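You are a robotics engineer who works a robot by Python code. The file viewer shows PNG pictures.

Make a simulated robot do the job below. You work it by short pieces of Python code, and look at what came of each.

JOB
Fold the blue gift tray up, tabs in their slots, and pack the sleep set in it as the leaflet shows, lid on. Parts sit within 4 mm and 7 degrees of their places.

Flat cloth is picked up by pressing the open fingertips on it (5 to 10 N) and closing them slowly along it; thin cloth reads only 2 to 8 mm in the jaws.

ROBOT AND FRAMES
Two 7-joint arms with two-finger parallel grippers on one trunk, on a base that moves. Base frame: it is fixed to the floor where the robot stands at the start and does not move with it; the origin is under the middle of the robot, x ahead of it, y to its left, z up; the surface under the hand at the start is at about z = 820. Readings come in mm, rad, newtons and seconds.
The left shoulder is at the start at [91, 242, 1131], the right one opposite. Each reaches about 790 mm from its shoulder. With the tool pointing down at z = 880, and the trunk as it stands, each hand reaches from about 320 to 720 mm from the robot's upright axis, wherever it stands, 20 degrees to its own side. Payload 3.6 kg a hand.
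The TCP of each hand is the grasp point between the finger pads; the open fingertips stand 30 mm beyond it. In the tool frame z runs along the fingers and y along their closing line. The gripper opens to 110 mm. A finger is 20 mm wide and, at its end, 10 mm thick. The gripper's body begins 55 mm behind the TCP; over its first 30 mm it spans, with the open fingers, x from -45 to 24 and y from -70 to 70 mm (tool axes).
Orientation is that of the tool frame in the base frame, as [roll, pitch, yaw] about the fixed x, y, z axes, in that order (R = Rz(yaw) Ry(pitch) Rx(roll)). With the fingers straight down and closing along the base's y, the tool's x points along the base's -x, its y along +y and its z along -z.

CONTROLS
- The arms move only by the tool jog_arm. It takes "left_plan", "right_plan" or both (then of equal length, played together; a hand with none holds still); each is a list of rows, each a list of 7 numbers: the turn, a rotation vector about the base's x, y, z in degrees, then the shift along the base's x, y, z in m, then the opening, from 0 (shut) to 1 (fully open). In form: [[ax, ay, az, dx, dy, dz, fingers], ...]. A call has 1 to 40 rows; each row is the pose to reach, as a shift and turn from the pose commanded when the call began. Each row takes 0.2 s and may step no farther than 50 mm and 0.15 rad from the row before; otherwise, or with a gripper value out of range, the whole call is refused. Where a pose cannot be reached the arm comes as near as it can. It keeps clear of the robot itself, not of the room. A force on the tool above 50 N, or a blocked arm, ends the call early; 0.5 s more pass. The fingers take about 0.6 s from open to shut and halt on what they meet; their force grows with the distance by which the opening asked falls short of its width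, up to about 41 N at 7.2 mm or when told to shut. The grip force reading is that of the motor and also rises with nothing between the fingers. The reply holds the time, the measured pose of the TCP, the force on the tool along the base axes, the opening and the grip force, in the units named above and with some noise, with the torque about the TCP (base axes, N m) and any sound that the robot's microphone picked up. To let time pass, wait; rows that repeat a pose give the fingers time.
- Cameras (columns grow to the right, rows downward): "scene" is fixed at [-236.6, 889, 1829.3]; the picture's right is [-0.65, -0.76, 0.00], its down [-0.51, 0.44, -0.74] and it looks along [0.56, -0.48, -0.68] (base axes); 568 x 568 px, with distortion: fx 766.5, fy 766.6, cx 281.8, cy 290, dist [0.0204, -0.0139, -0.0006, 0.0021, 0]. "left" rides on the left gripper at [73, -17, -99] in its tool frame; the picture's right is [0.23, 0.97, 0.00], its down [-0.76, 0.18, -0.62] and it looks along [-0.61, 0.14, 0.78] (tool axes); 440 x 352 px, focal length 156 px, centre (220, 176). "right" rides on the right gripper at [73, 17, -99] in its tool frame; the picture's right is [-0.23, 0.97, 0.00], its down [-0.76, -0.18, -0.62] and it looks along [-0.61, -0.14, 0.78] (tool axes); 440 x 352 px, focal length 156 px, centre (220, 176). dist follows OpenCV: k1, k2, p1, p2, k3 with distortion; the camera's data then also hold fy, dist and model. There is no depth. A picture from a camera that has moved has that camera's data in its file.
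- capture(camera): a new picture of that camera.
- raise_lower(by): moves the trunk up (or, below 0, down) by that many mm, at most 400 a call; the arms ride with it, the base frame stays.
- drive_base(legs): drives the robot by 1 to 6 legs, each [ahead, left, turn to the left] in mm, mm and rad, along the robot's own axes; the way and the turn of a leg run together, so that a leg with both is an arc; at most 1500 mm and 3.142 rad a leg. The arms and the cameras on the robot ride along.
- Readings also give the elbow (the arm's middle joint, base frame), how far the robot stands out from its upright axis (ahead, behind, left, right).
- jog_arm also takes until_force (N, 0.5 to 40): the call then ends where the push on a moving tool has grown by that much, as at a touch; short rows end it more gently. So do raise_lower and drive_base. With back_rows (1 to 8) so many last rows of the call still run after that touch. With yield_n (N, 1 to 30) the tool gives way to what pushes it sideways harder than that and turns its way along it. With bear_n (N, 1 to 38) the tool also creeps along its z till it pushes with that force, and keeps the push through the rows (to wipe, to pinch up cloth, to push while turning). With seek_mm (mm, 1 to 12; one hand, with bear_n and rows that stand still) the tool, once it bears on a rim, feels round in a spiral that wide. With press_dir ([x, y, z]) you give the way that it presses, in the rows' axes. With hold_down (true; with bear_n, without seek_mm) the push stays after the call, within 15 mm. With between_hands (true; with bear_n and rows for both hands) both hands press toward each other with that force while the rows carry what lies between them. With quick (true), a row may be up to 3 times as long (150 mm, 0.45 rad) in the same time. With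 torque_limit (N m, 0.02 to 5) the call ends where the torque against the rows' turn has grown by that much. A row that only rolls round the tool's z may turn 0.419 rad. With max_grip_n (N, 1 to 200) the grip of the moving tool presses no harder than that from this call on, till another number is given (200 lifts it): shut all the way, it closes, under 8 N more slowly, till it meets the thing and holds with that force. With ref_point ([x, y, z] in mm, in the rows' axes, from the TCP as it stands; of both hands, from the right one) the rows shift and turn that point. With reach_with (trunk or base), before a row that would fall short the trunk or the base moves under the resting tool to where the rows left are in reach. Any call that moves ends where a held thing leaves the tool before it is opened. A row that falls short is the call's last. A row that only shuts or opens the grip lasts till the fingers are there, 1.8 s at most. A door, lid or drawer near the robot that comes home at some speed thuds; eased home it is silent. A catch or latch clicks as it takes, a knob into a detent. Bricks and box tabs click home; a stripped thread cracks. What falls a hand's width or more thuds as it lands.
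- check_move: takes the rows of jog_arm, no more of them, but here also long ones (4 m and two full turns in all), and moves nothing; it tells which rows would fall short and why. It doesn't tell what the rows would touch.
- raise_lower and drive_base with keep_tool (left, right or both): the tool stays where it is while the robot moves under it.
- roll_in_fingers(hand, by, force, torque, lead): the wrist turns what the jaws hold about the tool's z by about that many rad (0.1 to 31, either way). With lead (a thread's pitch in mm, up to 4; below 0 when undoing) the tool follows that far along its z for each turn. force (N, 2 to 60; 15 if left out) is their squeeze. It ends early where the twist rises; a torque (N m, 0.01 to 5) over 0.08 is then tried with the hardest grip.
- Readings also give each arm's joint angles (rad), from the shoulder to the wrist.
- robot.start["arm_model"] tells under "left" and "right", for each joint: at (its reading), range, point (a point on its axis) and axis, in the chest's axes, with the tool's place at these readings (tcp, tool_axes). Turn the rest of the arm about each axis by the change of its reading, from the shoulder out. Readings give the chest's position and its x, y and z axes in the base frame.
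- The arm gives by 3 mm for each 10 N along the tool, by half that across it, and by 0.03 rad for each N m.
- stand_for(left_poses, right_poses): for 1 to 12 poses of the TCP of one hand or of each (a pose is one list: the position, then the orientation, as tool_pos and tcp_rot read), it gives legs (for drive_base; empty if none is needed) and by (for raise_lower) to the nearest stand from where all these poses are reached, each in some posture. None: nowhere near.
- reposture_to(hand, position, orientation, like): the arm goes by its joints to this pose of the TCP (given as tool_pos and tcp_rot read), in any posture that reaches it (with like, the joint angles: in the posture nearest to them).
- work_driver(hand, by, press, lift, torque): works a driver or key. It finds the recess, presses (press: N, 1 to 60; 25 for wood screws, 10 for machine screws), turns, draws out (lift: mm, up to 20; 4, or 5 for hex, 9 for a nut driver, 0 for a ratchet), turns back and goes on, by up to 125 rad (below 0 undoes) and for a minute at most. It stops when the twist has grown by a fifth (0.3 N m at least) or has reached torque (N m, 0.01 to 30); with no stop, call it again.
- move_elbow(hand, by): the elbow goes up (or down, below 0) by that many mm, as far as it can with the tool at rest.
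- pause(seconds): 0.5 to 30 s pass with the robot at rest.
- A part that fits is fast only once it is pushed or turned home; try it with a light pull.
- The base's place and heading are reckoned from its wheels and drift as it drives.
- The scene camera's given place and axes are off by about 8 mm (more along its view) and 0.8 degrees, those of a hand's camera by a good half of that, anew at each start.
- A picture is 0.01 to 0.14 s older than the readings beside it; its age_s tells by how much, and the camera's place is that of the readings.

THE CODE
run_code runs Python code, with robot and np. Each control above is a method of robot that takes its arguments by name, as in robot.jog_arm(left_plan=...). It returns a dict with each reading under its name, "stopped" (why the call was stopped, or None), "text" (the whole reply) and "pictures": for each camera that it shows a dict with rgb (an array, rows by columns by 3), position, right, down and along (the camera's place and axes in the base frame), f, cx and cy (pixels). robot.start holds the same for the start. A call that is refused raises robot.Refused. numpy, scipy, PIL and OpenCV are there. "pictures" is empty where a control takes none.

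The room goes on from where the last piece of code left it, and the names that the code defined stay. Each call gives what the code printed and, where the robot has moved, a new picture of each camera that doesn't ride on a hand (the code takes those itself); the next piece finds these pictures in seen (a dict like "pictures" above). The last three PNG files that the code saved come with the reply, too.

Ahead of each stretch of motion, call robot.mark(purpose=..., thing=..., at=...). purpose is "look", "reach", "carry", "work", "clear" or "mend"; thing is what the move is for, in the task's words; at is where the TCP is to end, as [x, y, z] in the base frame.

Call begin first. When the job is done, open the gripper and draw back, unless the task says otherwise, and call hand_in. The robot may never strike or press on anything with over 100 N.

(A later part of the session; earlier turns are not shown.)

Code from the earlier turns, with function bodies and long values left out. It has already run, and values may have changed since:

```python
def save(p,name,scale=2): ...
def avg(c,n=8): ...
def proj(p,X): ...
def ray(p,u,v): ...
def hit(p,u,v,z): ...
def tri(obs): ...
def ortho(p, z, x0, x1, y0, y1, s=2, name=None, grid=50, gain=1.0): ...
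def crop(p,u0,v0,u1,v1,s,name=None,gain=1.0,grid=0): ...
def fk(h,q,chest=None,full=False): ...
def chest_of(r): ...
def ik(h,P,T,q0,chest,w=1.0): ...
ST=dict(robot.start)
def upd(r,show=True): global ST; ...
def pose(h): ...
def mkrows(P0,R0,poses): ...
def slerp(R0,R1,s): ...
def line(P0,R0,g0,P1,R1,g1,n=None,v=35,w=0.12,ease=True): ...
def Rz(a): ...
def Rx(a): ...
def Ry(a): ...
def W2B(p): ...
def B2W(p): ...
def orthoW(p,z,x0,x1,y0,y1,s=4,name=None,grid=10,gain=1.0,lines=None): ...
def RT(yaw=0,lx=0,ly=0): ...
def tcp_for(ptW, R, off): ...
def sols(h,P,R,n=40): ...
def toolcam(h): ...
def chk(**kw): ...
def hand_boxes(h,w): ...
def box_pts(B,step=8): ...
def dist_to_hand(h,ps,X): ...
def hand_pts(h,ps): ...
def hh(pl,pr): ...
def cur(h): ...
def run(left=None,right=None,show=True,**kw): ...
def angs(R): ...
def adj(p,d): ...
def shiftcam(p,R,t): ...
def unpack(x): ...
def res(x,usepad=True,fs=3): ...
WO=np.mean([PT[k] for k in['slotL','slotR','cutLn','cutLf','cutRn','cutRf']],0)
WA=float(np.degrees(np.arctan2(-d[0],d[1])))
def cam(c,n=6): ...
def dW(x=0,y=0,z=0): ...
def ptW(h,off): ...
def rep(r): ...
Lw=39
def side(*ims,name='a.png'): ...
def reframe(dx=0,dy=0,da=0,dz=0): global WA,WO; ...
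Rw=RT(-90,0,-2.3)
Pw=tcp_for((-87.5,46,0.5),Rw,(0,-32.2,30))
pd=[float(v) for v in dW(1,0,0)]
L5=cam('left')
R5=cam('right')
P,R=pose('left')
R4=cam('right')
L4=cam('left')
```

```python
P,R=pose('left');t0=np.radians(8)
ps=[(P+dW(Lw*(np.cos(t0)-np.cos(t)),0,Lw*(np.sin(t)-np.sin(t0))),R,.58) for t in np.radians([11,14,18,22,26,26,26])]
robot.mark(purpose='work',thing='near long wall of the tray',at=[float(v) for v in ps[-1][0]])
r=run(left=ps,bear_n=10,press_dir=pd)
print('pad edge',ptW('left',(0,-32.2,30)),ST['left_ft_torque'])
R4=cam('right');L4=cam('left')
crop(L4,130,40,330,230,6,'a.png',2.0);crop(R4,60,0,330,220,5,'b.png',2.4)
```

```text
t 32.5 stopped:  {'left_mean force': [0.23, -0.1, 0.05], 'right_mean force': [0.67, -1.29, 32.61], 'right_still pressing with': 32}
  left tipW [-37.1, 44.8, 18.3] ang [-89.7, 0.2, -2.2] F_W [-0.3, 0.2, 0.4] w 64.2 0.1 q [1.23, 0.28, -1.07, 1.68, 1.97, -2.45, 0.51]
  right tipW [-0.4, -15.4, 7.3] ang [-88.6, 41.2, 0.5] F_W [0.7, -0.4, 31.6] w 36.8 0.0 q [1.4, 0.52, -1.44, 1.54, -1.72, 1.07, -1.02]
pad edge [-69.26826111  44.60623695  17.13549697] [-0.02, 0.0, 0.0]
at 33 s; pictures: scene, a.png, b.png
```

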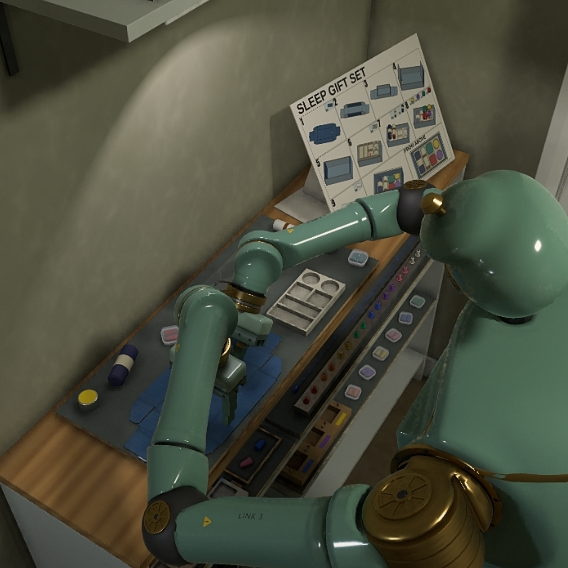

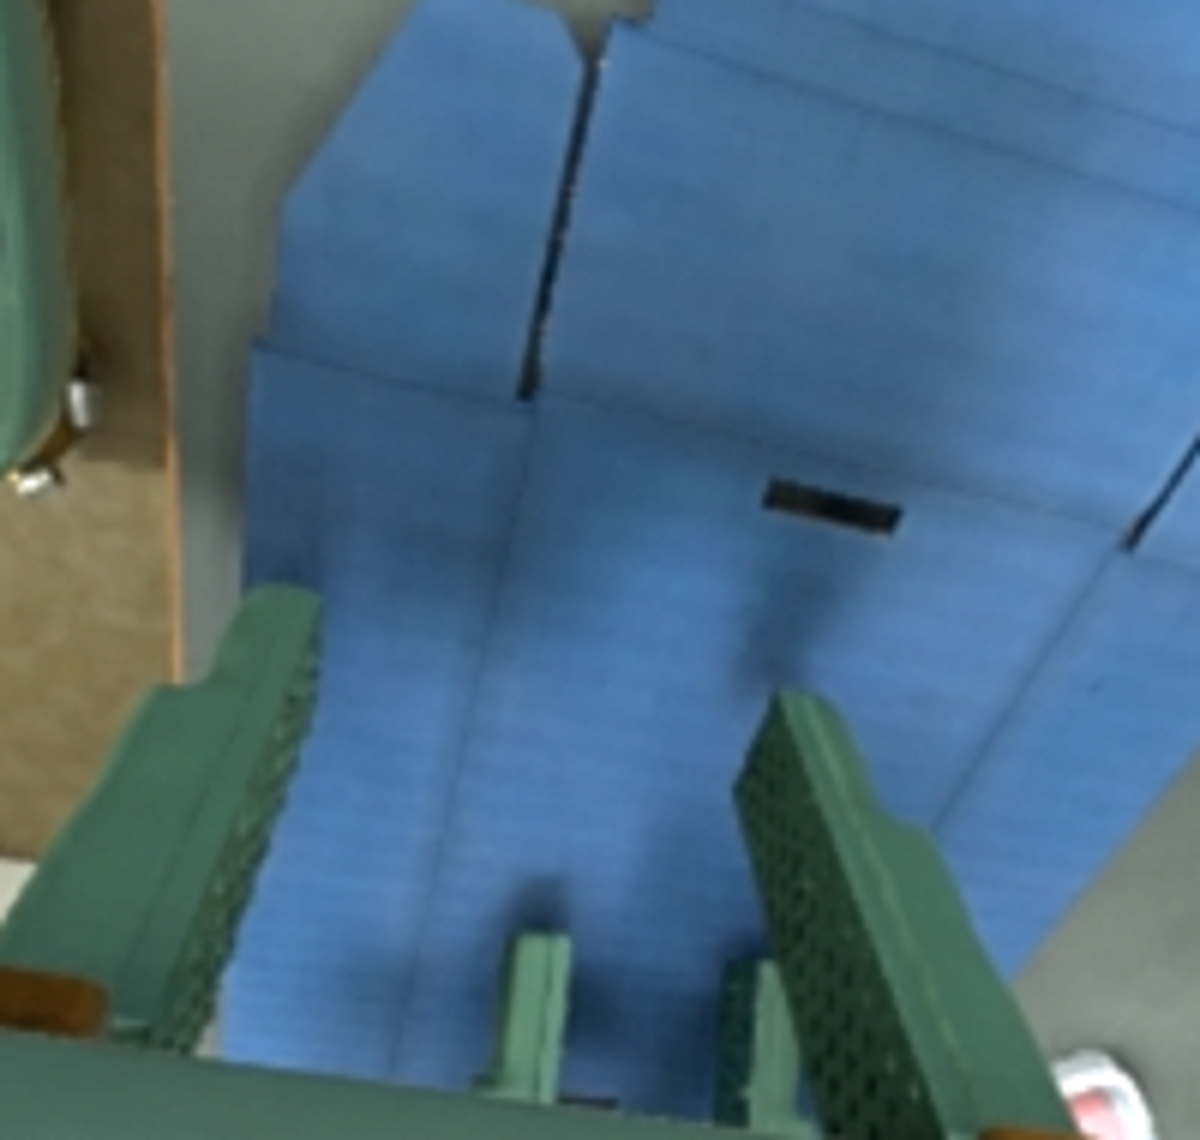

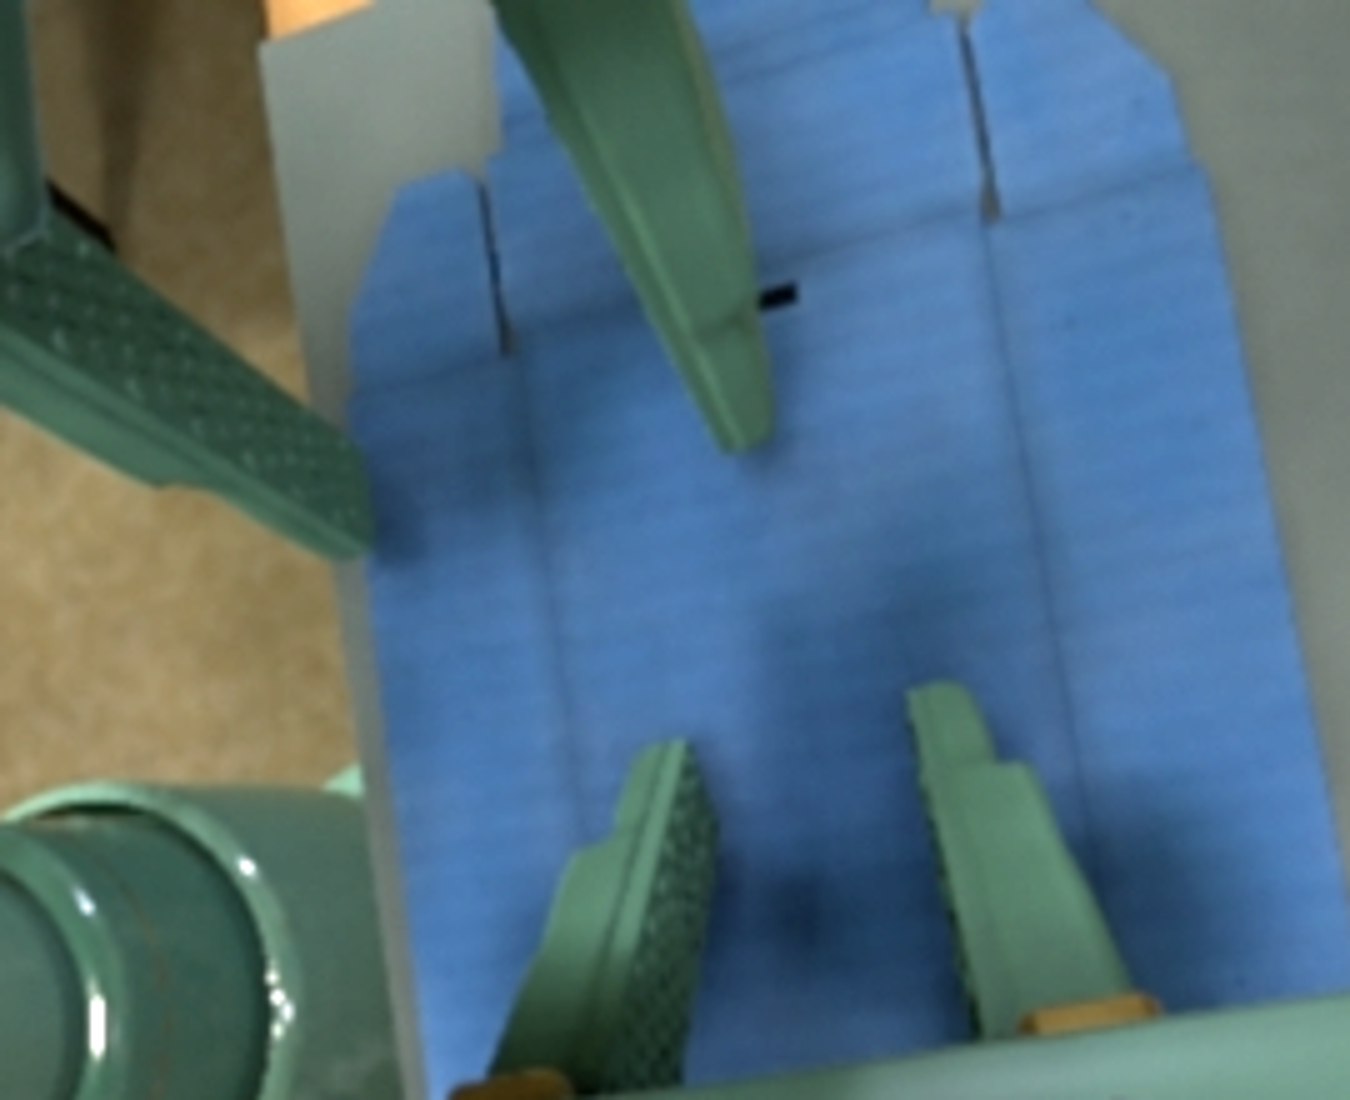

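```python
Rw=RT(-90,0,-2.6);offN=np.array([0,-54.9,30])
Pw=tcp_for((-89,46,0),Rw,offN)
# check the later leaning poses
test=[]
for t,a in[(0,2.6),(15,15),(35,25),(70,20),(105,5)]:
    Rr=RT(-90,0,-a);tt=np.radians(t);test.append((tcp_for((-46-39*np.cos(tt),46,min(39*np.sin(tt),28)),Rr,offN),Rr,1.0))
chk(left=test);print([hh(t,cur('right')) for t in test])
robot.mark(purpose='mend',thing='near long wall of the tray',at=[float(v) for v in Pw])
P,R=pose('left')
r=run(left=[(P+dW(0,0,-1),Rw,.8),(Pw+dW(0,0,14),Rw,1),(Pw+dW(0,0,9),Rw,1),(Pw+dW(0,0,4),Rw,1),(Pw+dW(0,0,2),Rw,1)],show=False)
print('pad edge',ptW('left',offN))
r=run(left=[cur('left')]*7,bear_n=4)
print('pad edge',ptW('left',offN),'other',ptW('left',(0,54.9,30)),np.array(ST['left_ft_torque'])@Rz(WA))
R4=cam('right');L4=cam('left')
crop(L4,110,60,310,230,6,'a.png',2.0);crop(R4,60,30,330,220,5,'b.png',2.4)
```

```text
every row is in reach
[17.2, 18.7, 17.8, 16.9, 16.8]
pad edge [-89.66209703  44.71124349   3.11384451]
t 35.4 stopped:  {'left_mean force': [0.55, -0.13, 1.95], 'right_mean force': [1.28, -1.4, 32.69], 'right_still pressing with': 32}
  left tipW [-33.4, 45.8, 0.7] ang [-90.1, -0.1, -2.3] F_W [0.8, -0.7, 3.4] w 110.0 0.1 q [1.18, 0.27, -1.04, 1.66, 1.88, -2.42, 0.44]
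  right tipW [-0.4, -15.3, 7.3] ang [-88.7, 41.2, 0.4] F_W [1.2, -1.5, 32.4] w 36.8 0.0 q [1.4, 0.52, -1.44, 1.54, -1.72, 1.07, -1.02]
pad edge [-88.2949599   45.86353814  -1.47889705] other [21.41443387 45.67805271  2.97694346] [-0.03804179  0.1566934   0.02      ]
at 35 s; pictures: scene, a.png, b.png
```

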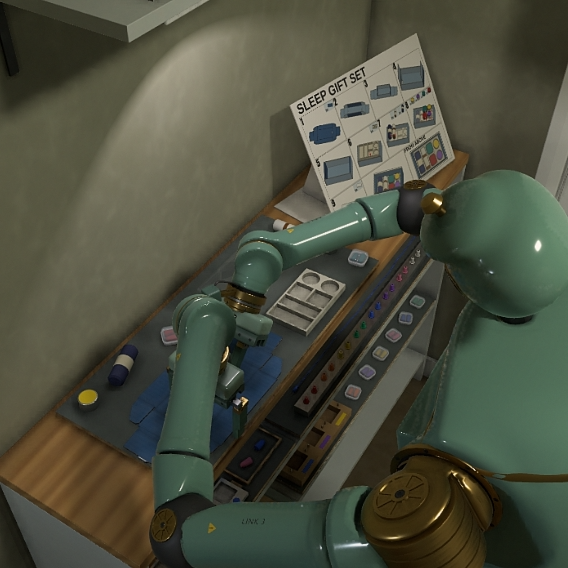

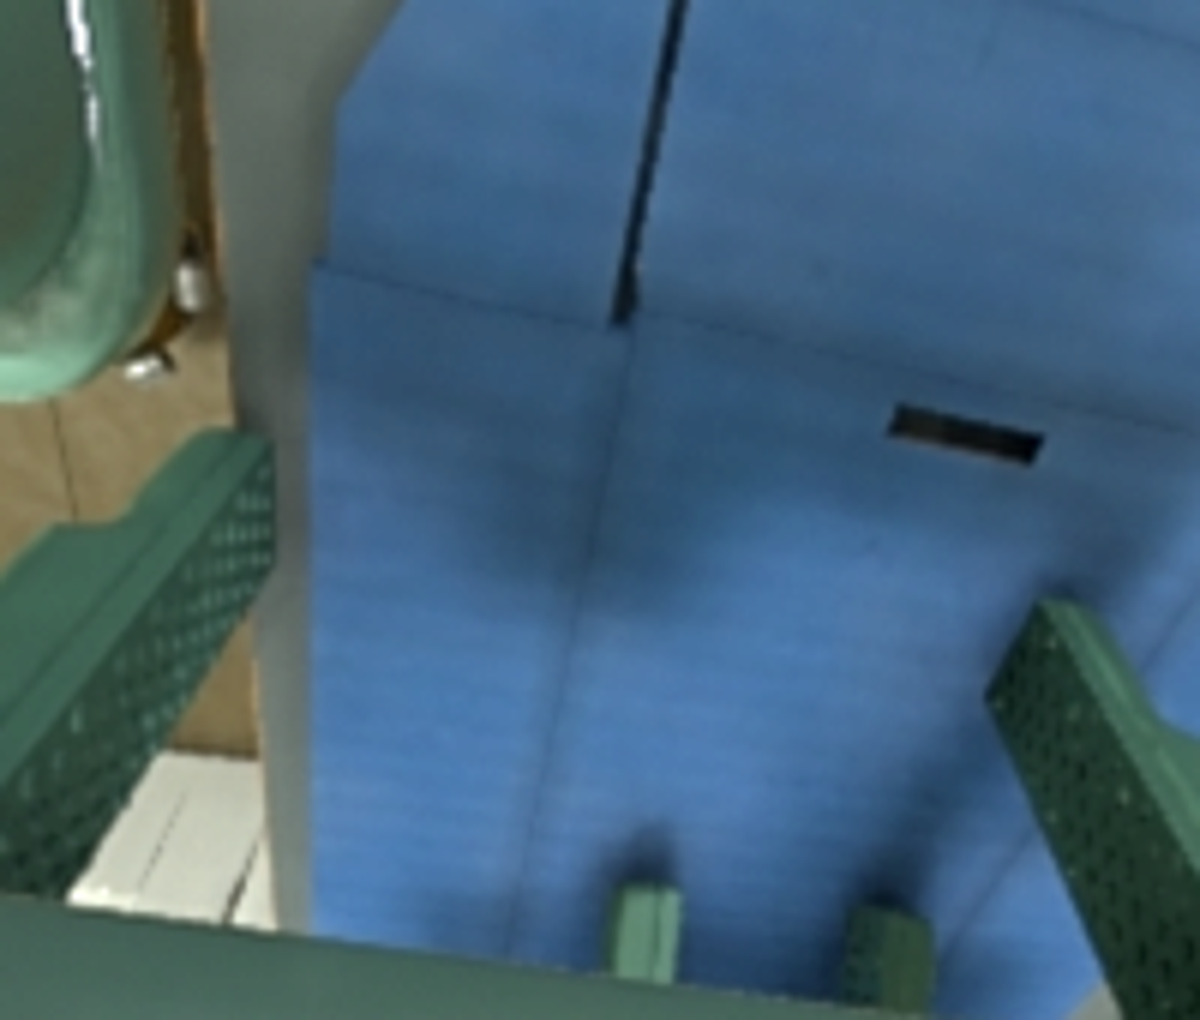

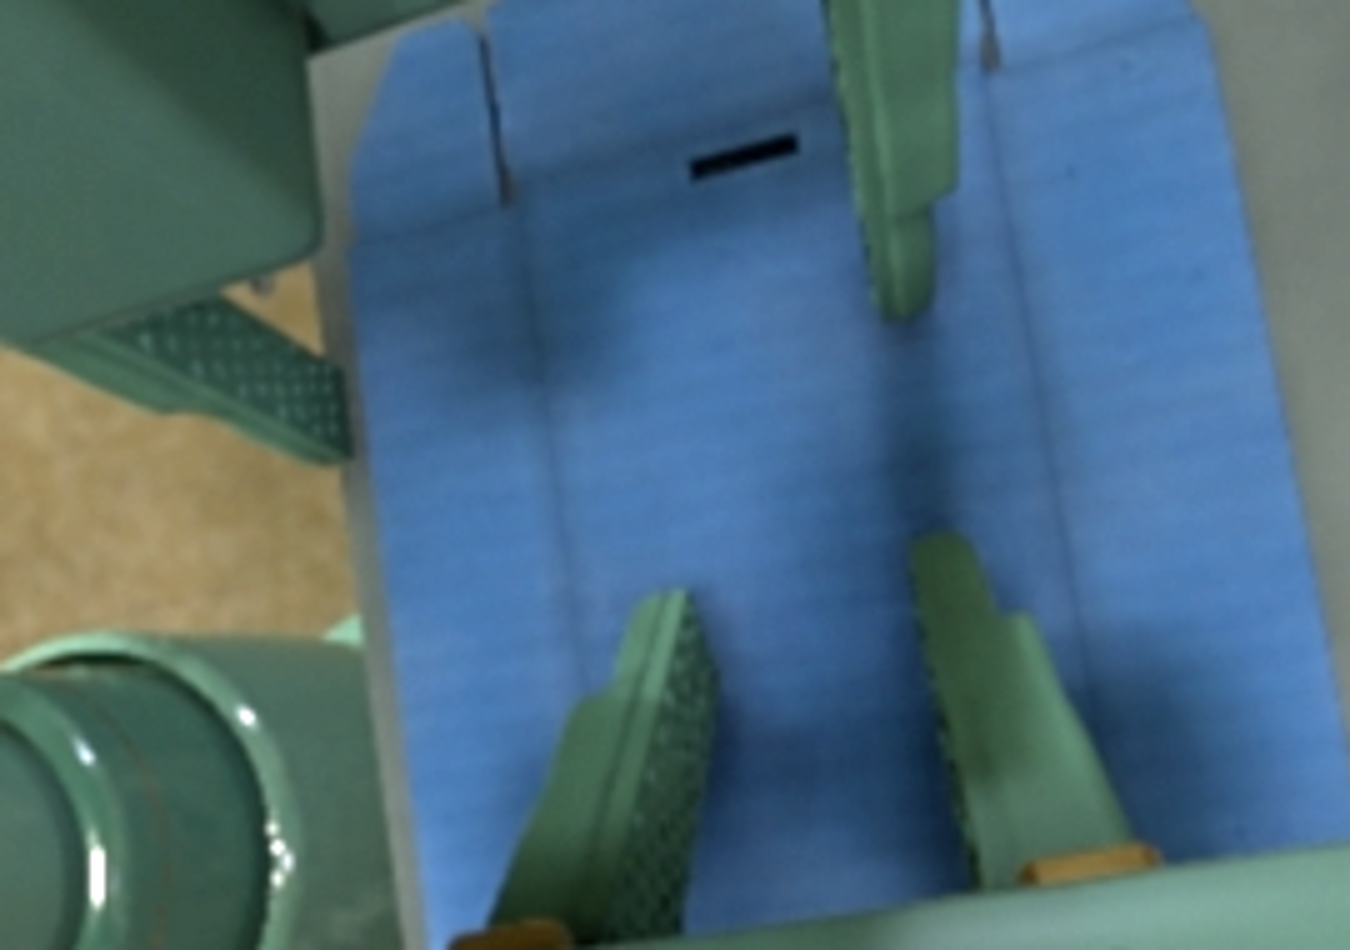

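```python
P,R=pose('left')
robot.mark(purpose='mend',thing='near long wall of the tray',at=[float(v) for v in P+dW(-14,0,1)])
r=run(left=[(P+dW(-4,0,2),R,1),(P+dW(-11,0,2),R,1),(P+dW(-15,0,1.5),R,1)],show=False)
P,R=pose('right')
robot.mark(purpose='work',thing='blue gift tray',at=[float(v) for v in P+dW(-14,0,0)])
r=run(right=[(P+dW(x,0,0),R,.33) for x in(0,0,-1,-3,-6,-9,-12,-14.5,-15,-15)],bear_n=10,press_dir=[0,0,-1],hold_down=True)
R4=cam('right');L4=cam('left')
orthoW(L4,0,-130,90,-100,185,4.5,'a.png',gain=1.8)
orthoW(R4,0,-130,90,-100,185,4.5,'b.png',gain=2.2)
```

```text
t 38.5 stopped:  {'right_still pressing with': 10}
  left tipW [-48.5, 45.2, -0.2] ang [-90.1, 0.1, -2.5] F_W [0.3, -1.5, 0.3] w 110.1 0.1 q [1.18, 0.3, -1.08, 1.73, 1.91, -2.42, 0.5]
  right tipW [-14.2, -15.6, 6.4] ang [-88.6, 40.2, 0.4] F_W [4.1, -0.1, 10.7] w 36.2 0.1 q [1.41, 0.55, -1.46, 1.62, -1.77, 1.06, -0.94]
at 39 s; pictures: scene, a.png, b.png
```

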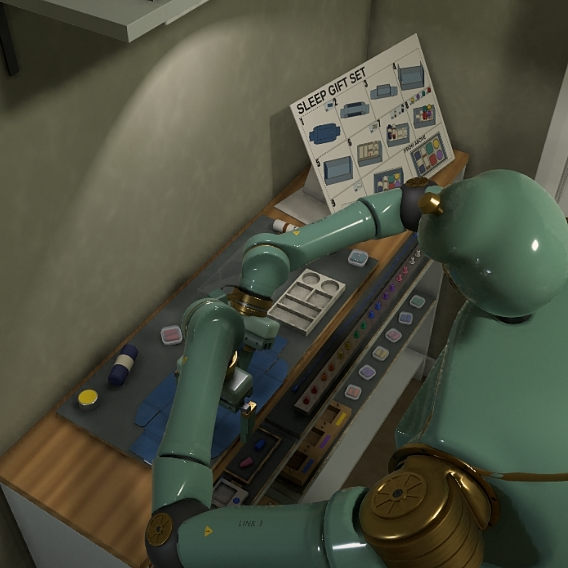

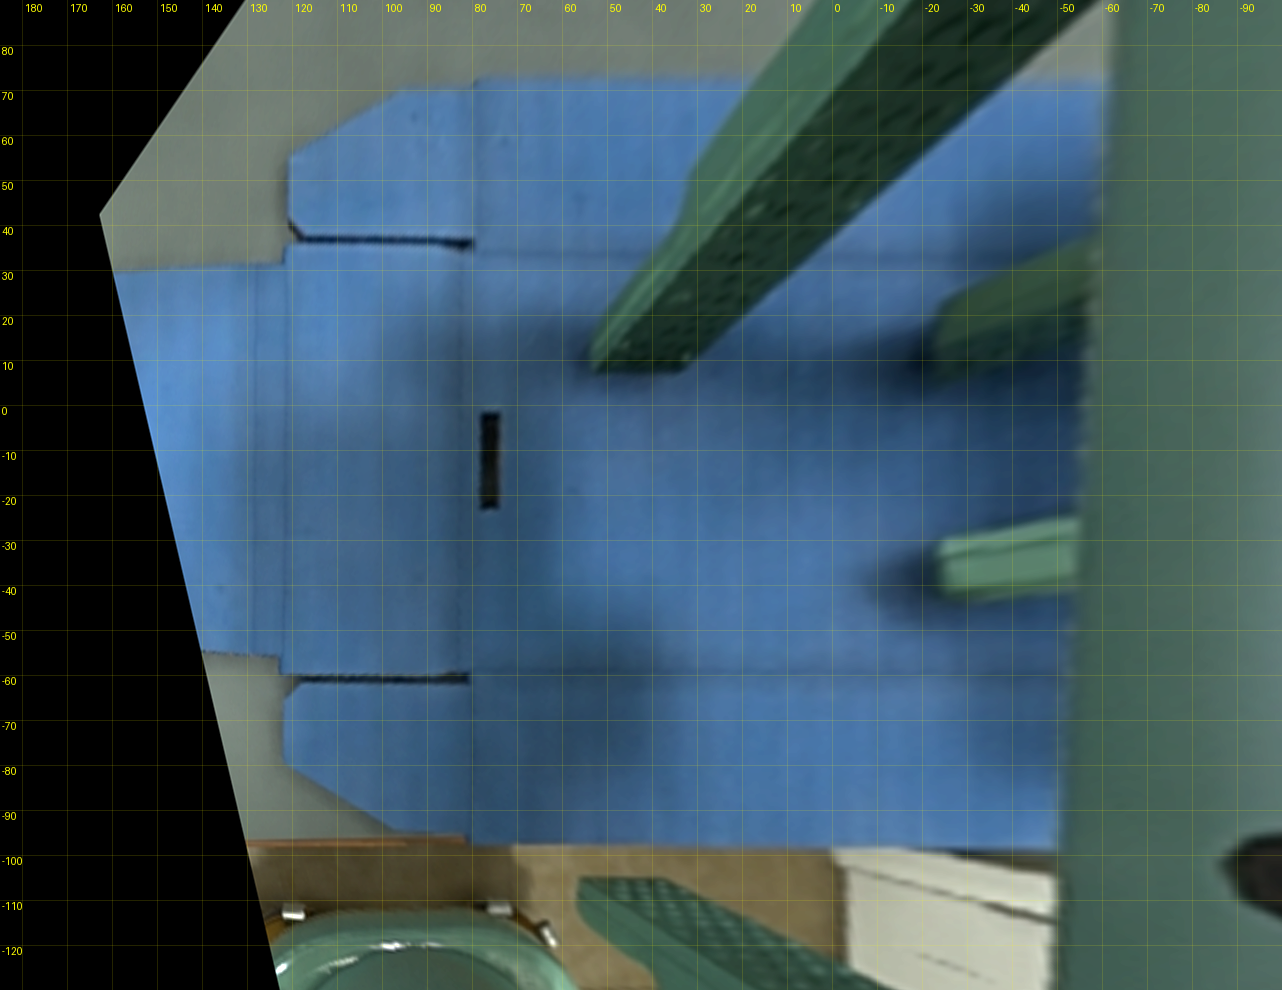

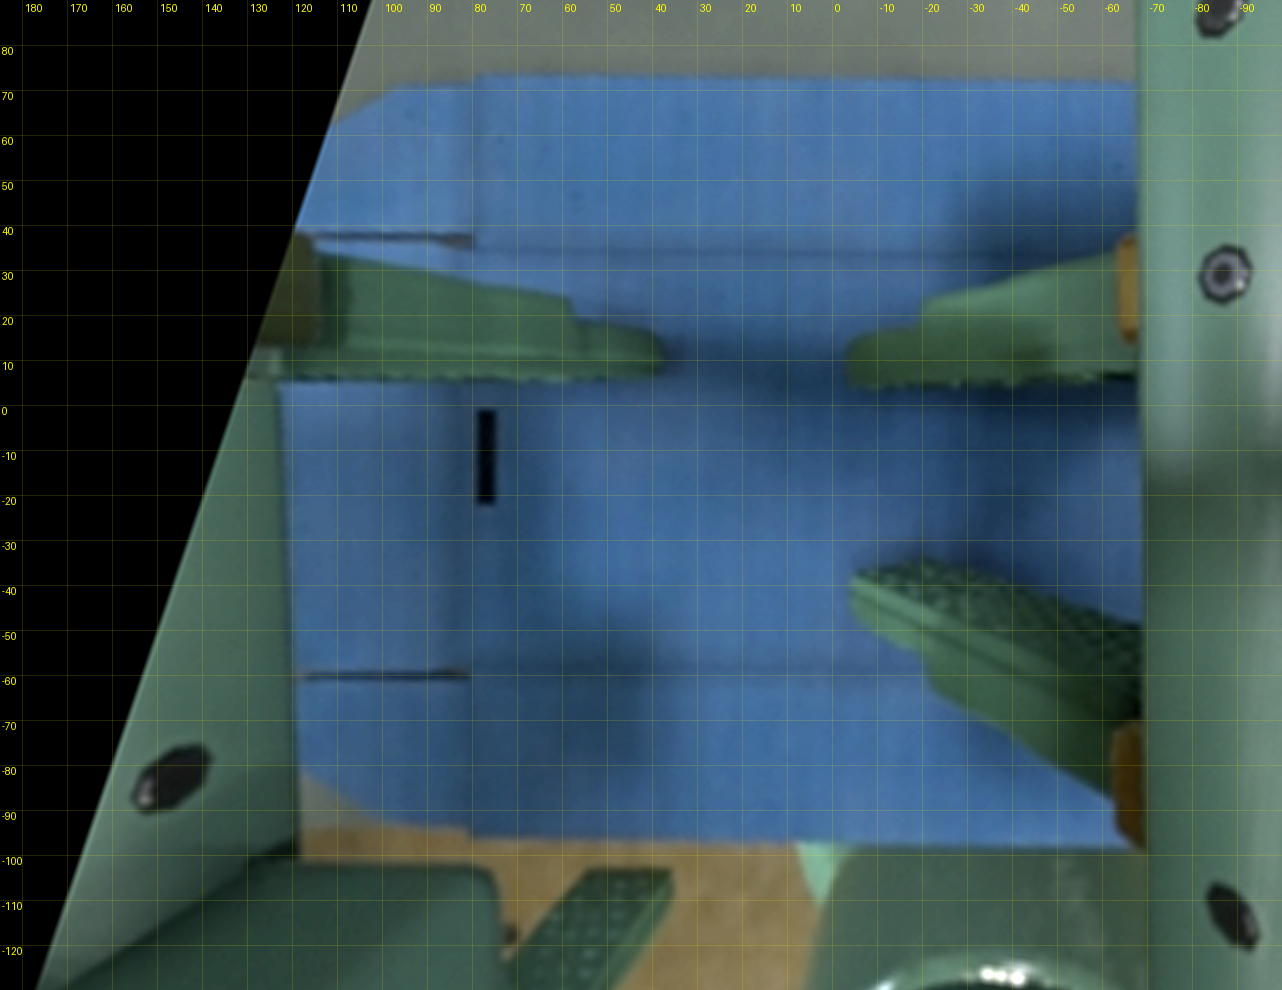

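```python
reframe(-12.3,0.7,-0.3)
robot.mark(purpose='work',thing='blue gift tray',at=[float(v) for v in pose('right')[0]])
r=run(right=[cur('right')]*4,bear_n=32,press_dir=[0,0,-1],hold_down=True,show=False)
Rw=RT(-90,0,-14)
Pw=tcp_for((-86.5,46,-4.6),Rw,offN)
robot.mark(purpose='reach',thing='near long wall of the tray',at=[float(v) for v in Pw])
P,R=pose('left')
r=run(left=[(tcp_for((-90,46,-3),RT(-90,0,-8),offN),RT(-90,0,-8),1),(Pw+dW(-2,0,0),Rw,1),(Pw,Rw,1)])
print('pad edge',ptW('left',offN))
R4=cam('right');L4=cam('left')
crop(L4,110,60,310,230,6,'a.png',2.0);crop(R4,60,30,330,220,5,'b.png',2.4)
```

```text
t 40.4 stopped:  {'right_still pressing with': 32}
  left tipW [-31.4, 46.7, 7.1] ang [-90.2, -0.2, -13.9] F_W [-0.7, 0.3, 0.1] w 110.1 0.1 q [1.1, 0.33, -1.05, 1.89, 1.68, -2.4, 0.5]
  right tipW [-2.0, -16.3, 6.3] ang [-88.2, 41.2, 0.7] F_W [3.4, -1.5, 30.5] w 36.2 0.1 q [1.4, 0.55, -1.45, 1.61, -1.75, 1.05, -0.96]
pad edge [-84.68684105  46.87837965  -6.08519952]
at 40 s; pictures: scene, a.png, b.png
```

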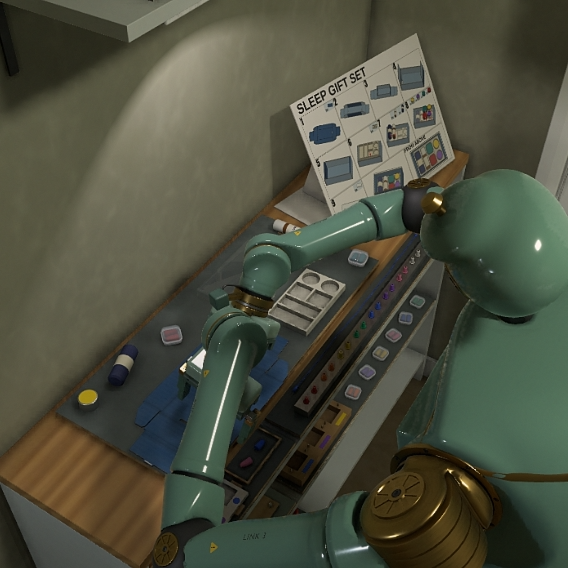

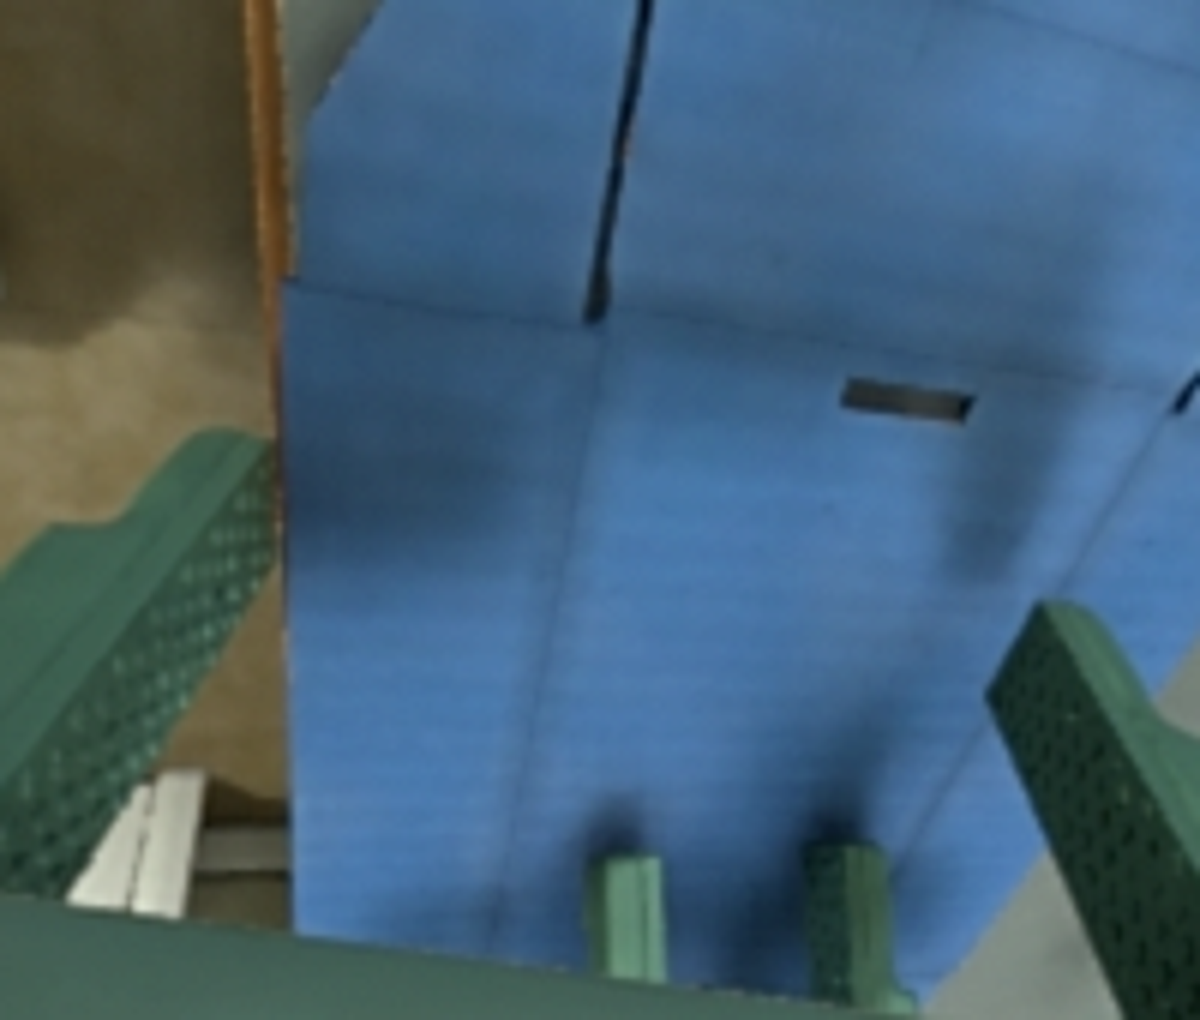

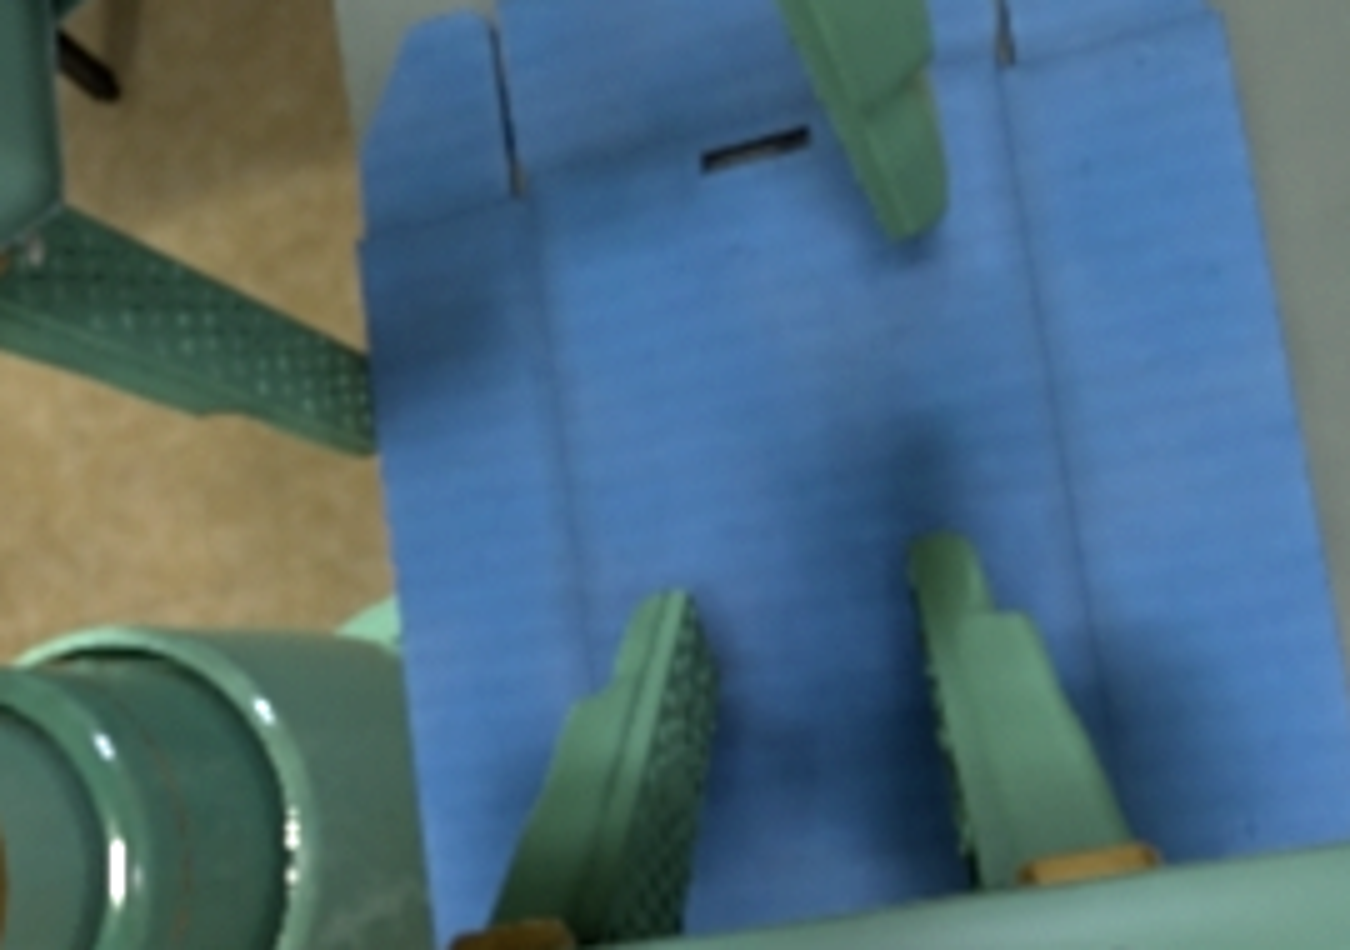

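```python
pd=[float(v) for v in dW(1,0,0)]
offC=np.array([0,-54.9,26.])
c0=ptW('left',offC);print(c0)
def P_at(dx,dz,a): 
    R=RT(-90,0,-a);return (tcp_for(c0+[dx,0,dz],R,offC),R,1.0)
ps=[P_at(1.5,.3,14),P_at(2.8,.6,14),P_at(3.2,3,15),P_at(3.8,7,17),P_at(4.7,11,19),P_at(6,15,21),P_at(6,15,21),P_at(6,15,21),P_at(6,15,21)]
robot.mark(purpose='work',thing='near long wall of the tray',at=[float(v) for v in ps[-1][0]])
r=run(left=ps,bear_n=8,press_dir=pd)
print('contact',ptW('left',offC),np.array(r['left_mean force'])@Rz(WA))
R4=cam('right');L4=cam('left')
crop(L4,110,40,310,230,6,'a.png',2.0);crop(R4,60,0,330,220,5,'b.png',2.4)
```

```text
[-85.64767453  46.89342579  -2.20234328]
t 42.4 stopped:  {'left_mean force': [-8.78, -0.59, -3.55], 'right_mean force': [4.77, -0.7, 31.49], 'right_still pressing with': 32}
  left tipW [-29.0, 47.8, 28.5] ang [-90.3, 0.1, -20.7] F_W [-8.2, 1.9, -2.2] w 110.1 0.3 q [1.12, 0.34, -1.07, 1.98, 1.62, -2.42, 0.55]
  right tipW [-1.6, -16.3, 6.3] ang [-88.3, 41.2, 0.7] F_W [3.3, -2.6, 31.7] w 36.3 0.0 q [1.4, 0.55, -1.45, 1.61, -1.76, 1.04, -0.95]
contact [-81.78699049  48.07038846  12.82641184] [-8.60896018  1.82271902 -3.55      ]
at 42 s; pictures: scene, a.png, b.png
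```

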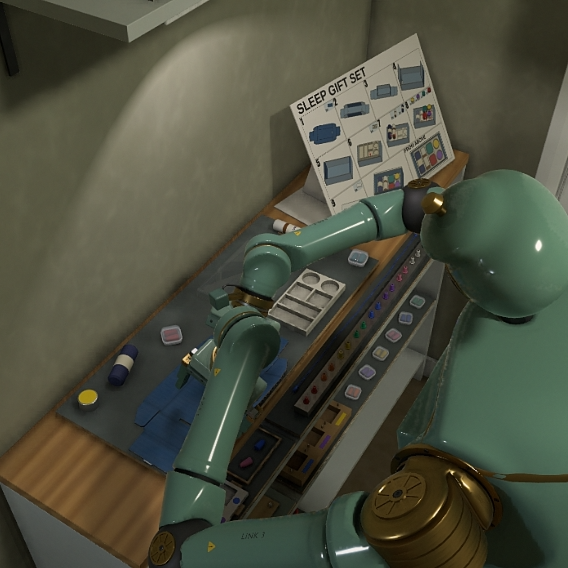

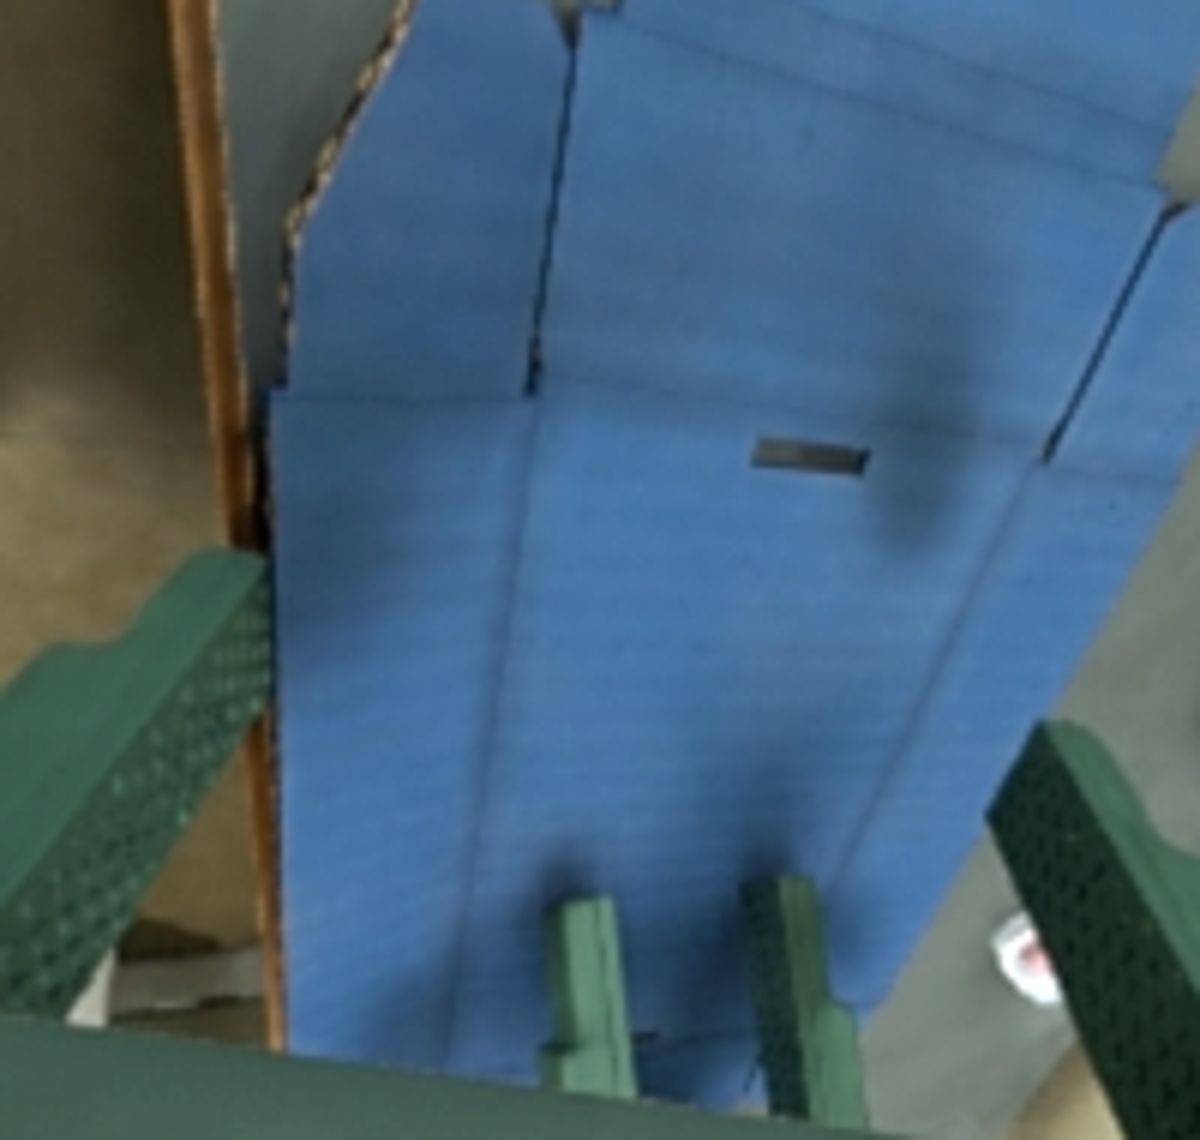

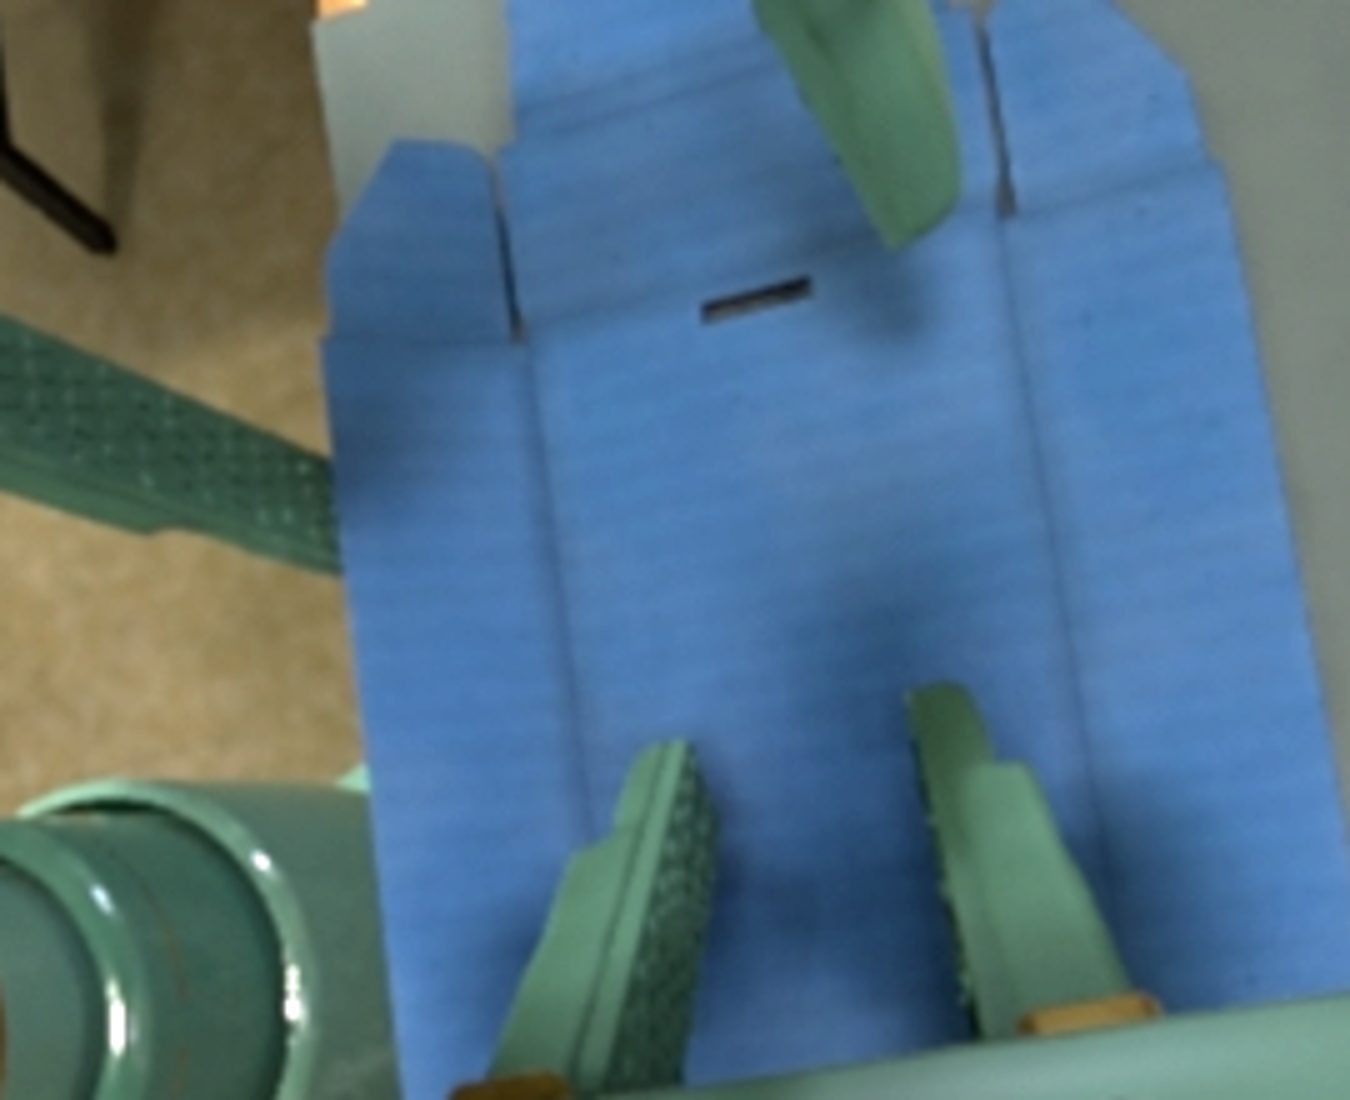

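```python
def E_at(x,z,a,u=47,g=1.0,off=offN):
    R=RT(-90,0,-a);return (tcp_for((x,u,z),R,off),R,g)
print(ptW('left',offN))
path=[(-78,13,21),(-75.5,17,21),(-72,20.5,21),(-67.5,23.5,21),(-62.5,26,21),(-57,28,20),(-52,29,18),(-47.5,29.5,16),(-44,29.5,14),(-41.5,29.5,13),(-40.5,29.5,12),(-40.5,29.5,12),(-40.5,29.5,12)]
ps=[E_at(*p) for p in path]
robot.mark(purpose='work',thing='near long wall of the tray',at=[float(v) for v in ps[-1][0]])
r=run(left=ps)
print('E',ptW('left',offN),np.array(r['left_mean force'])@Rz(WA))
R4=cam('right');L4=cam('left')
crop(L4,90,0,330,230,5,'a.png',2.0);crop(R4,60,0,330,220,5,'b.png',2.4)
```

```text
[-80.37563104  48.08036902   9.08369025]
t 45.1 stopped:  {'left_mean force': [-5.19, -0.21, -0.14], 'right_mean force': [4.38, -0.69, 32.56], 'right_still pressing with': 32}
  left tipW [15.6, 45.8, 41.9] ang [-89.9, 0.1, -12.3] F_W [-4.2, 0.3, 0.2] w 110.1 0.1 q [1.24, 0.26, -1.01, 1.68, 1.77, -2.4, 0.4]
  right tipW [-1.4, -16.3, 6.2] ang [-88.6, 41.1, 0.3] F_W [5.0, -1.1, 32.4] w 36.3 0.2 q [1.4, 0.55, -1.45, 1.61, -1.75, 1.04, -0.95]
E [-38.03500878  45.70803361  30.2214497 ] [-5.05111738  1.21095551 -0.14      ]
at 45 s; pictures: scene, a.png, b.png
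```

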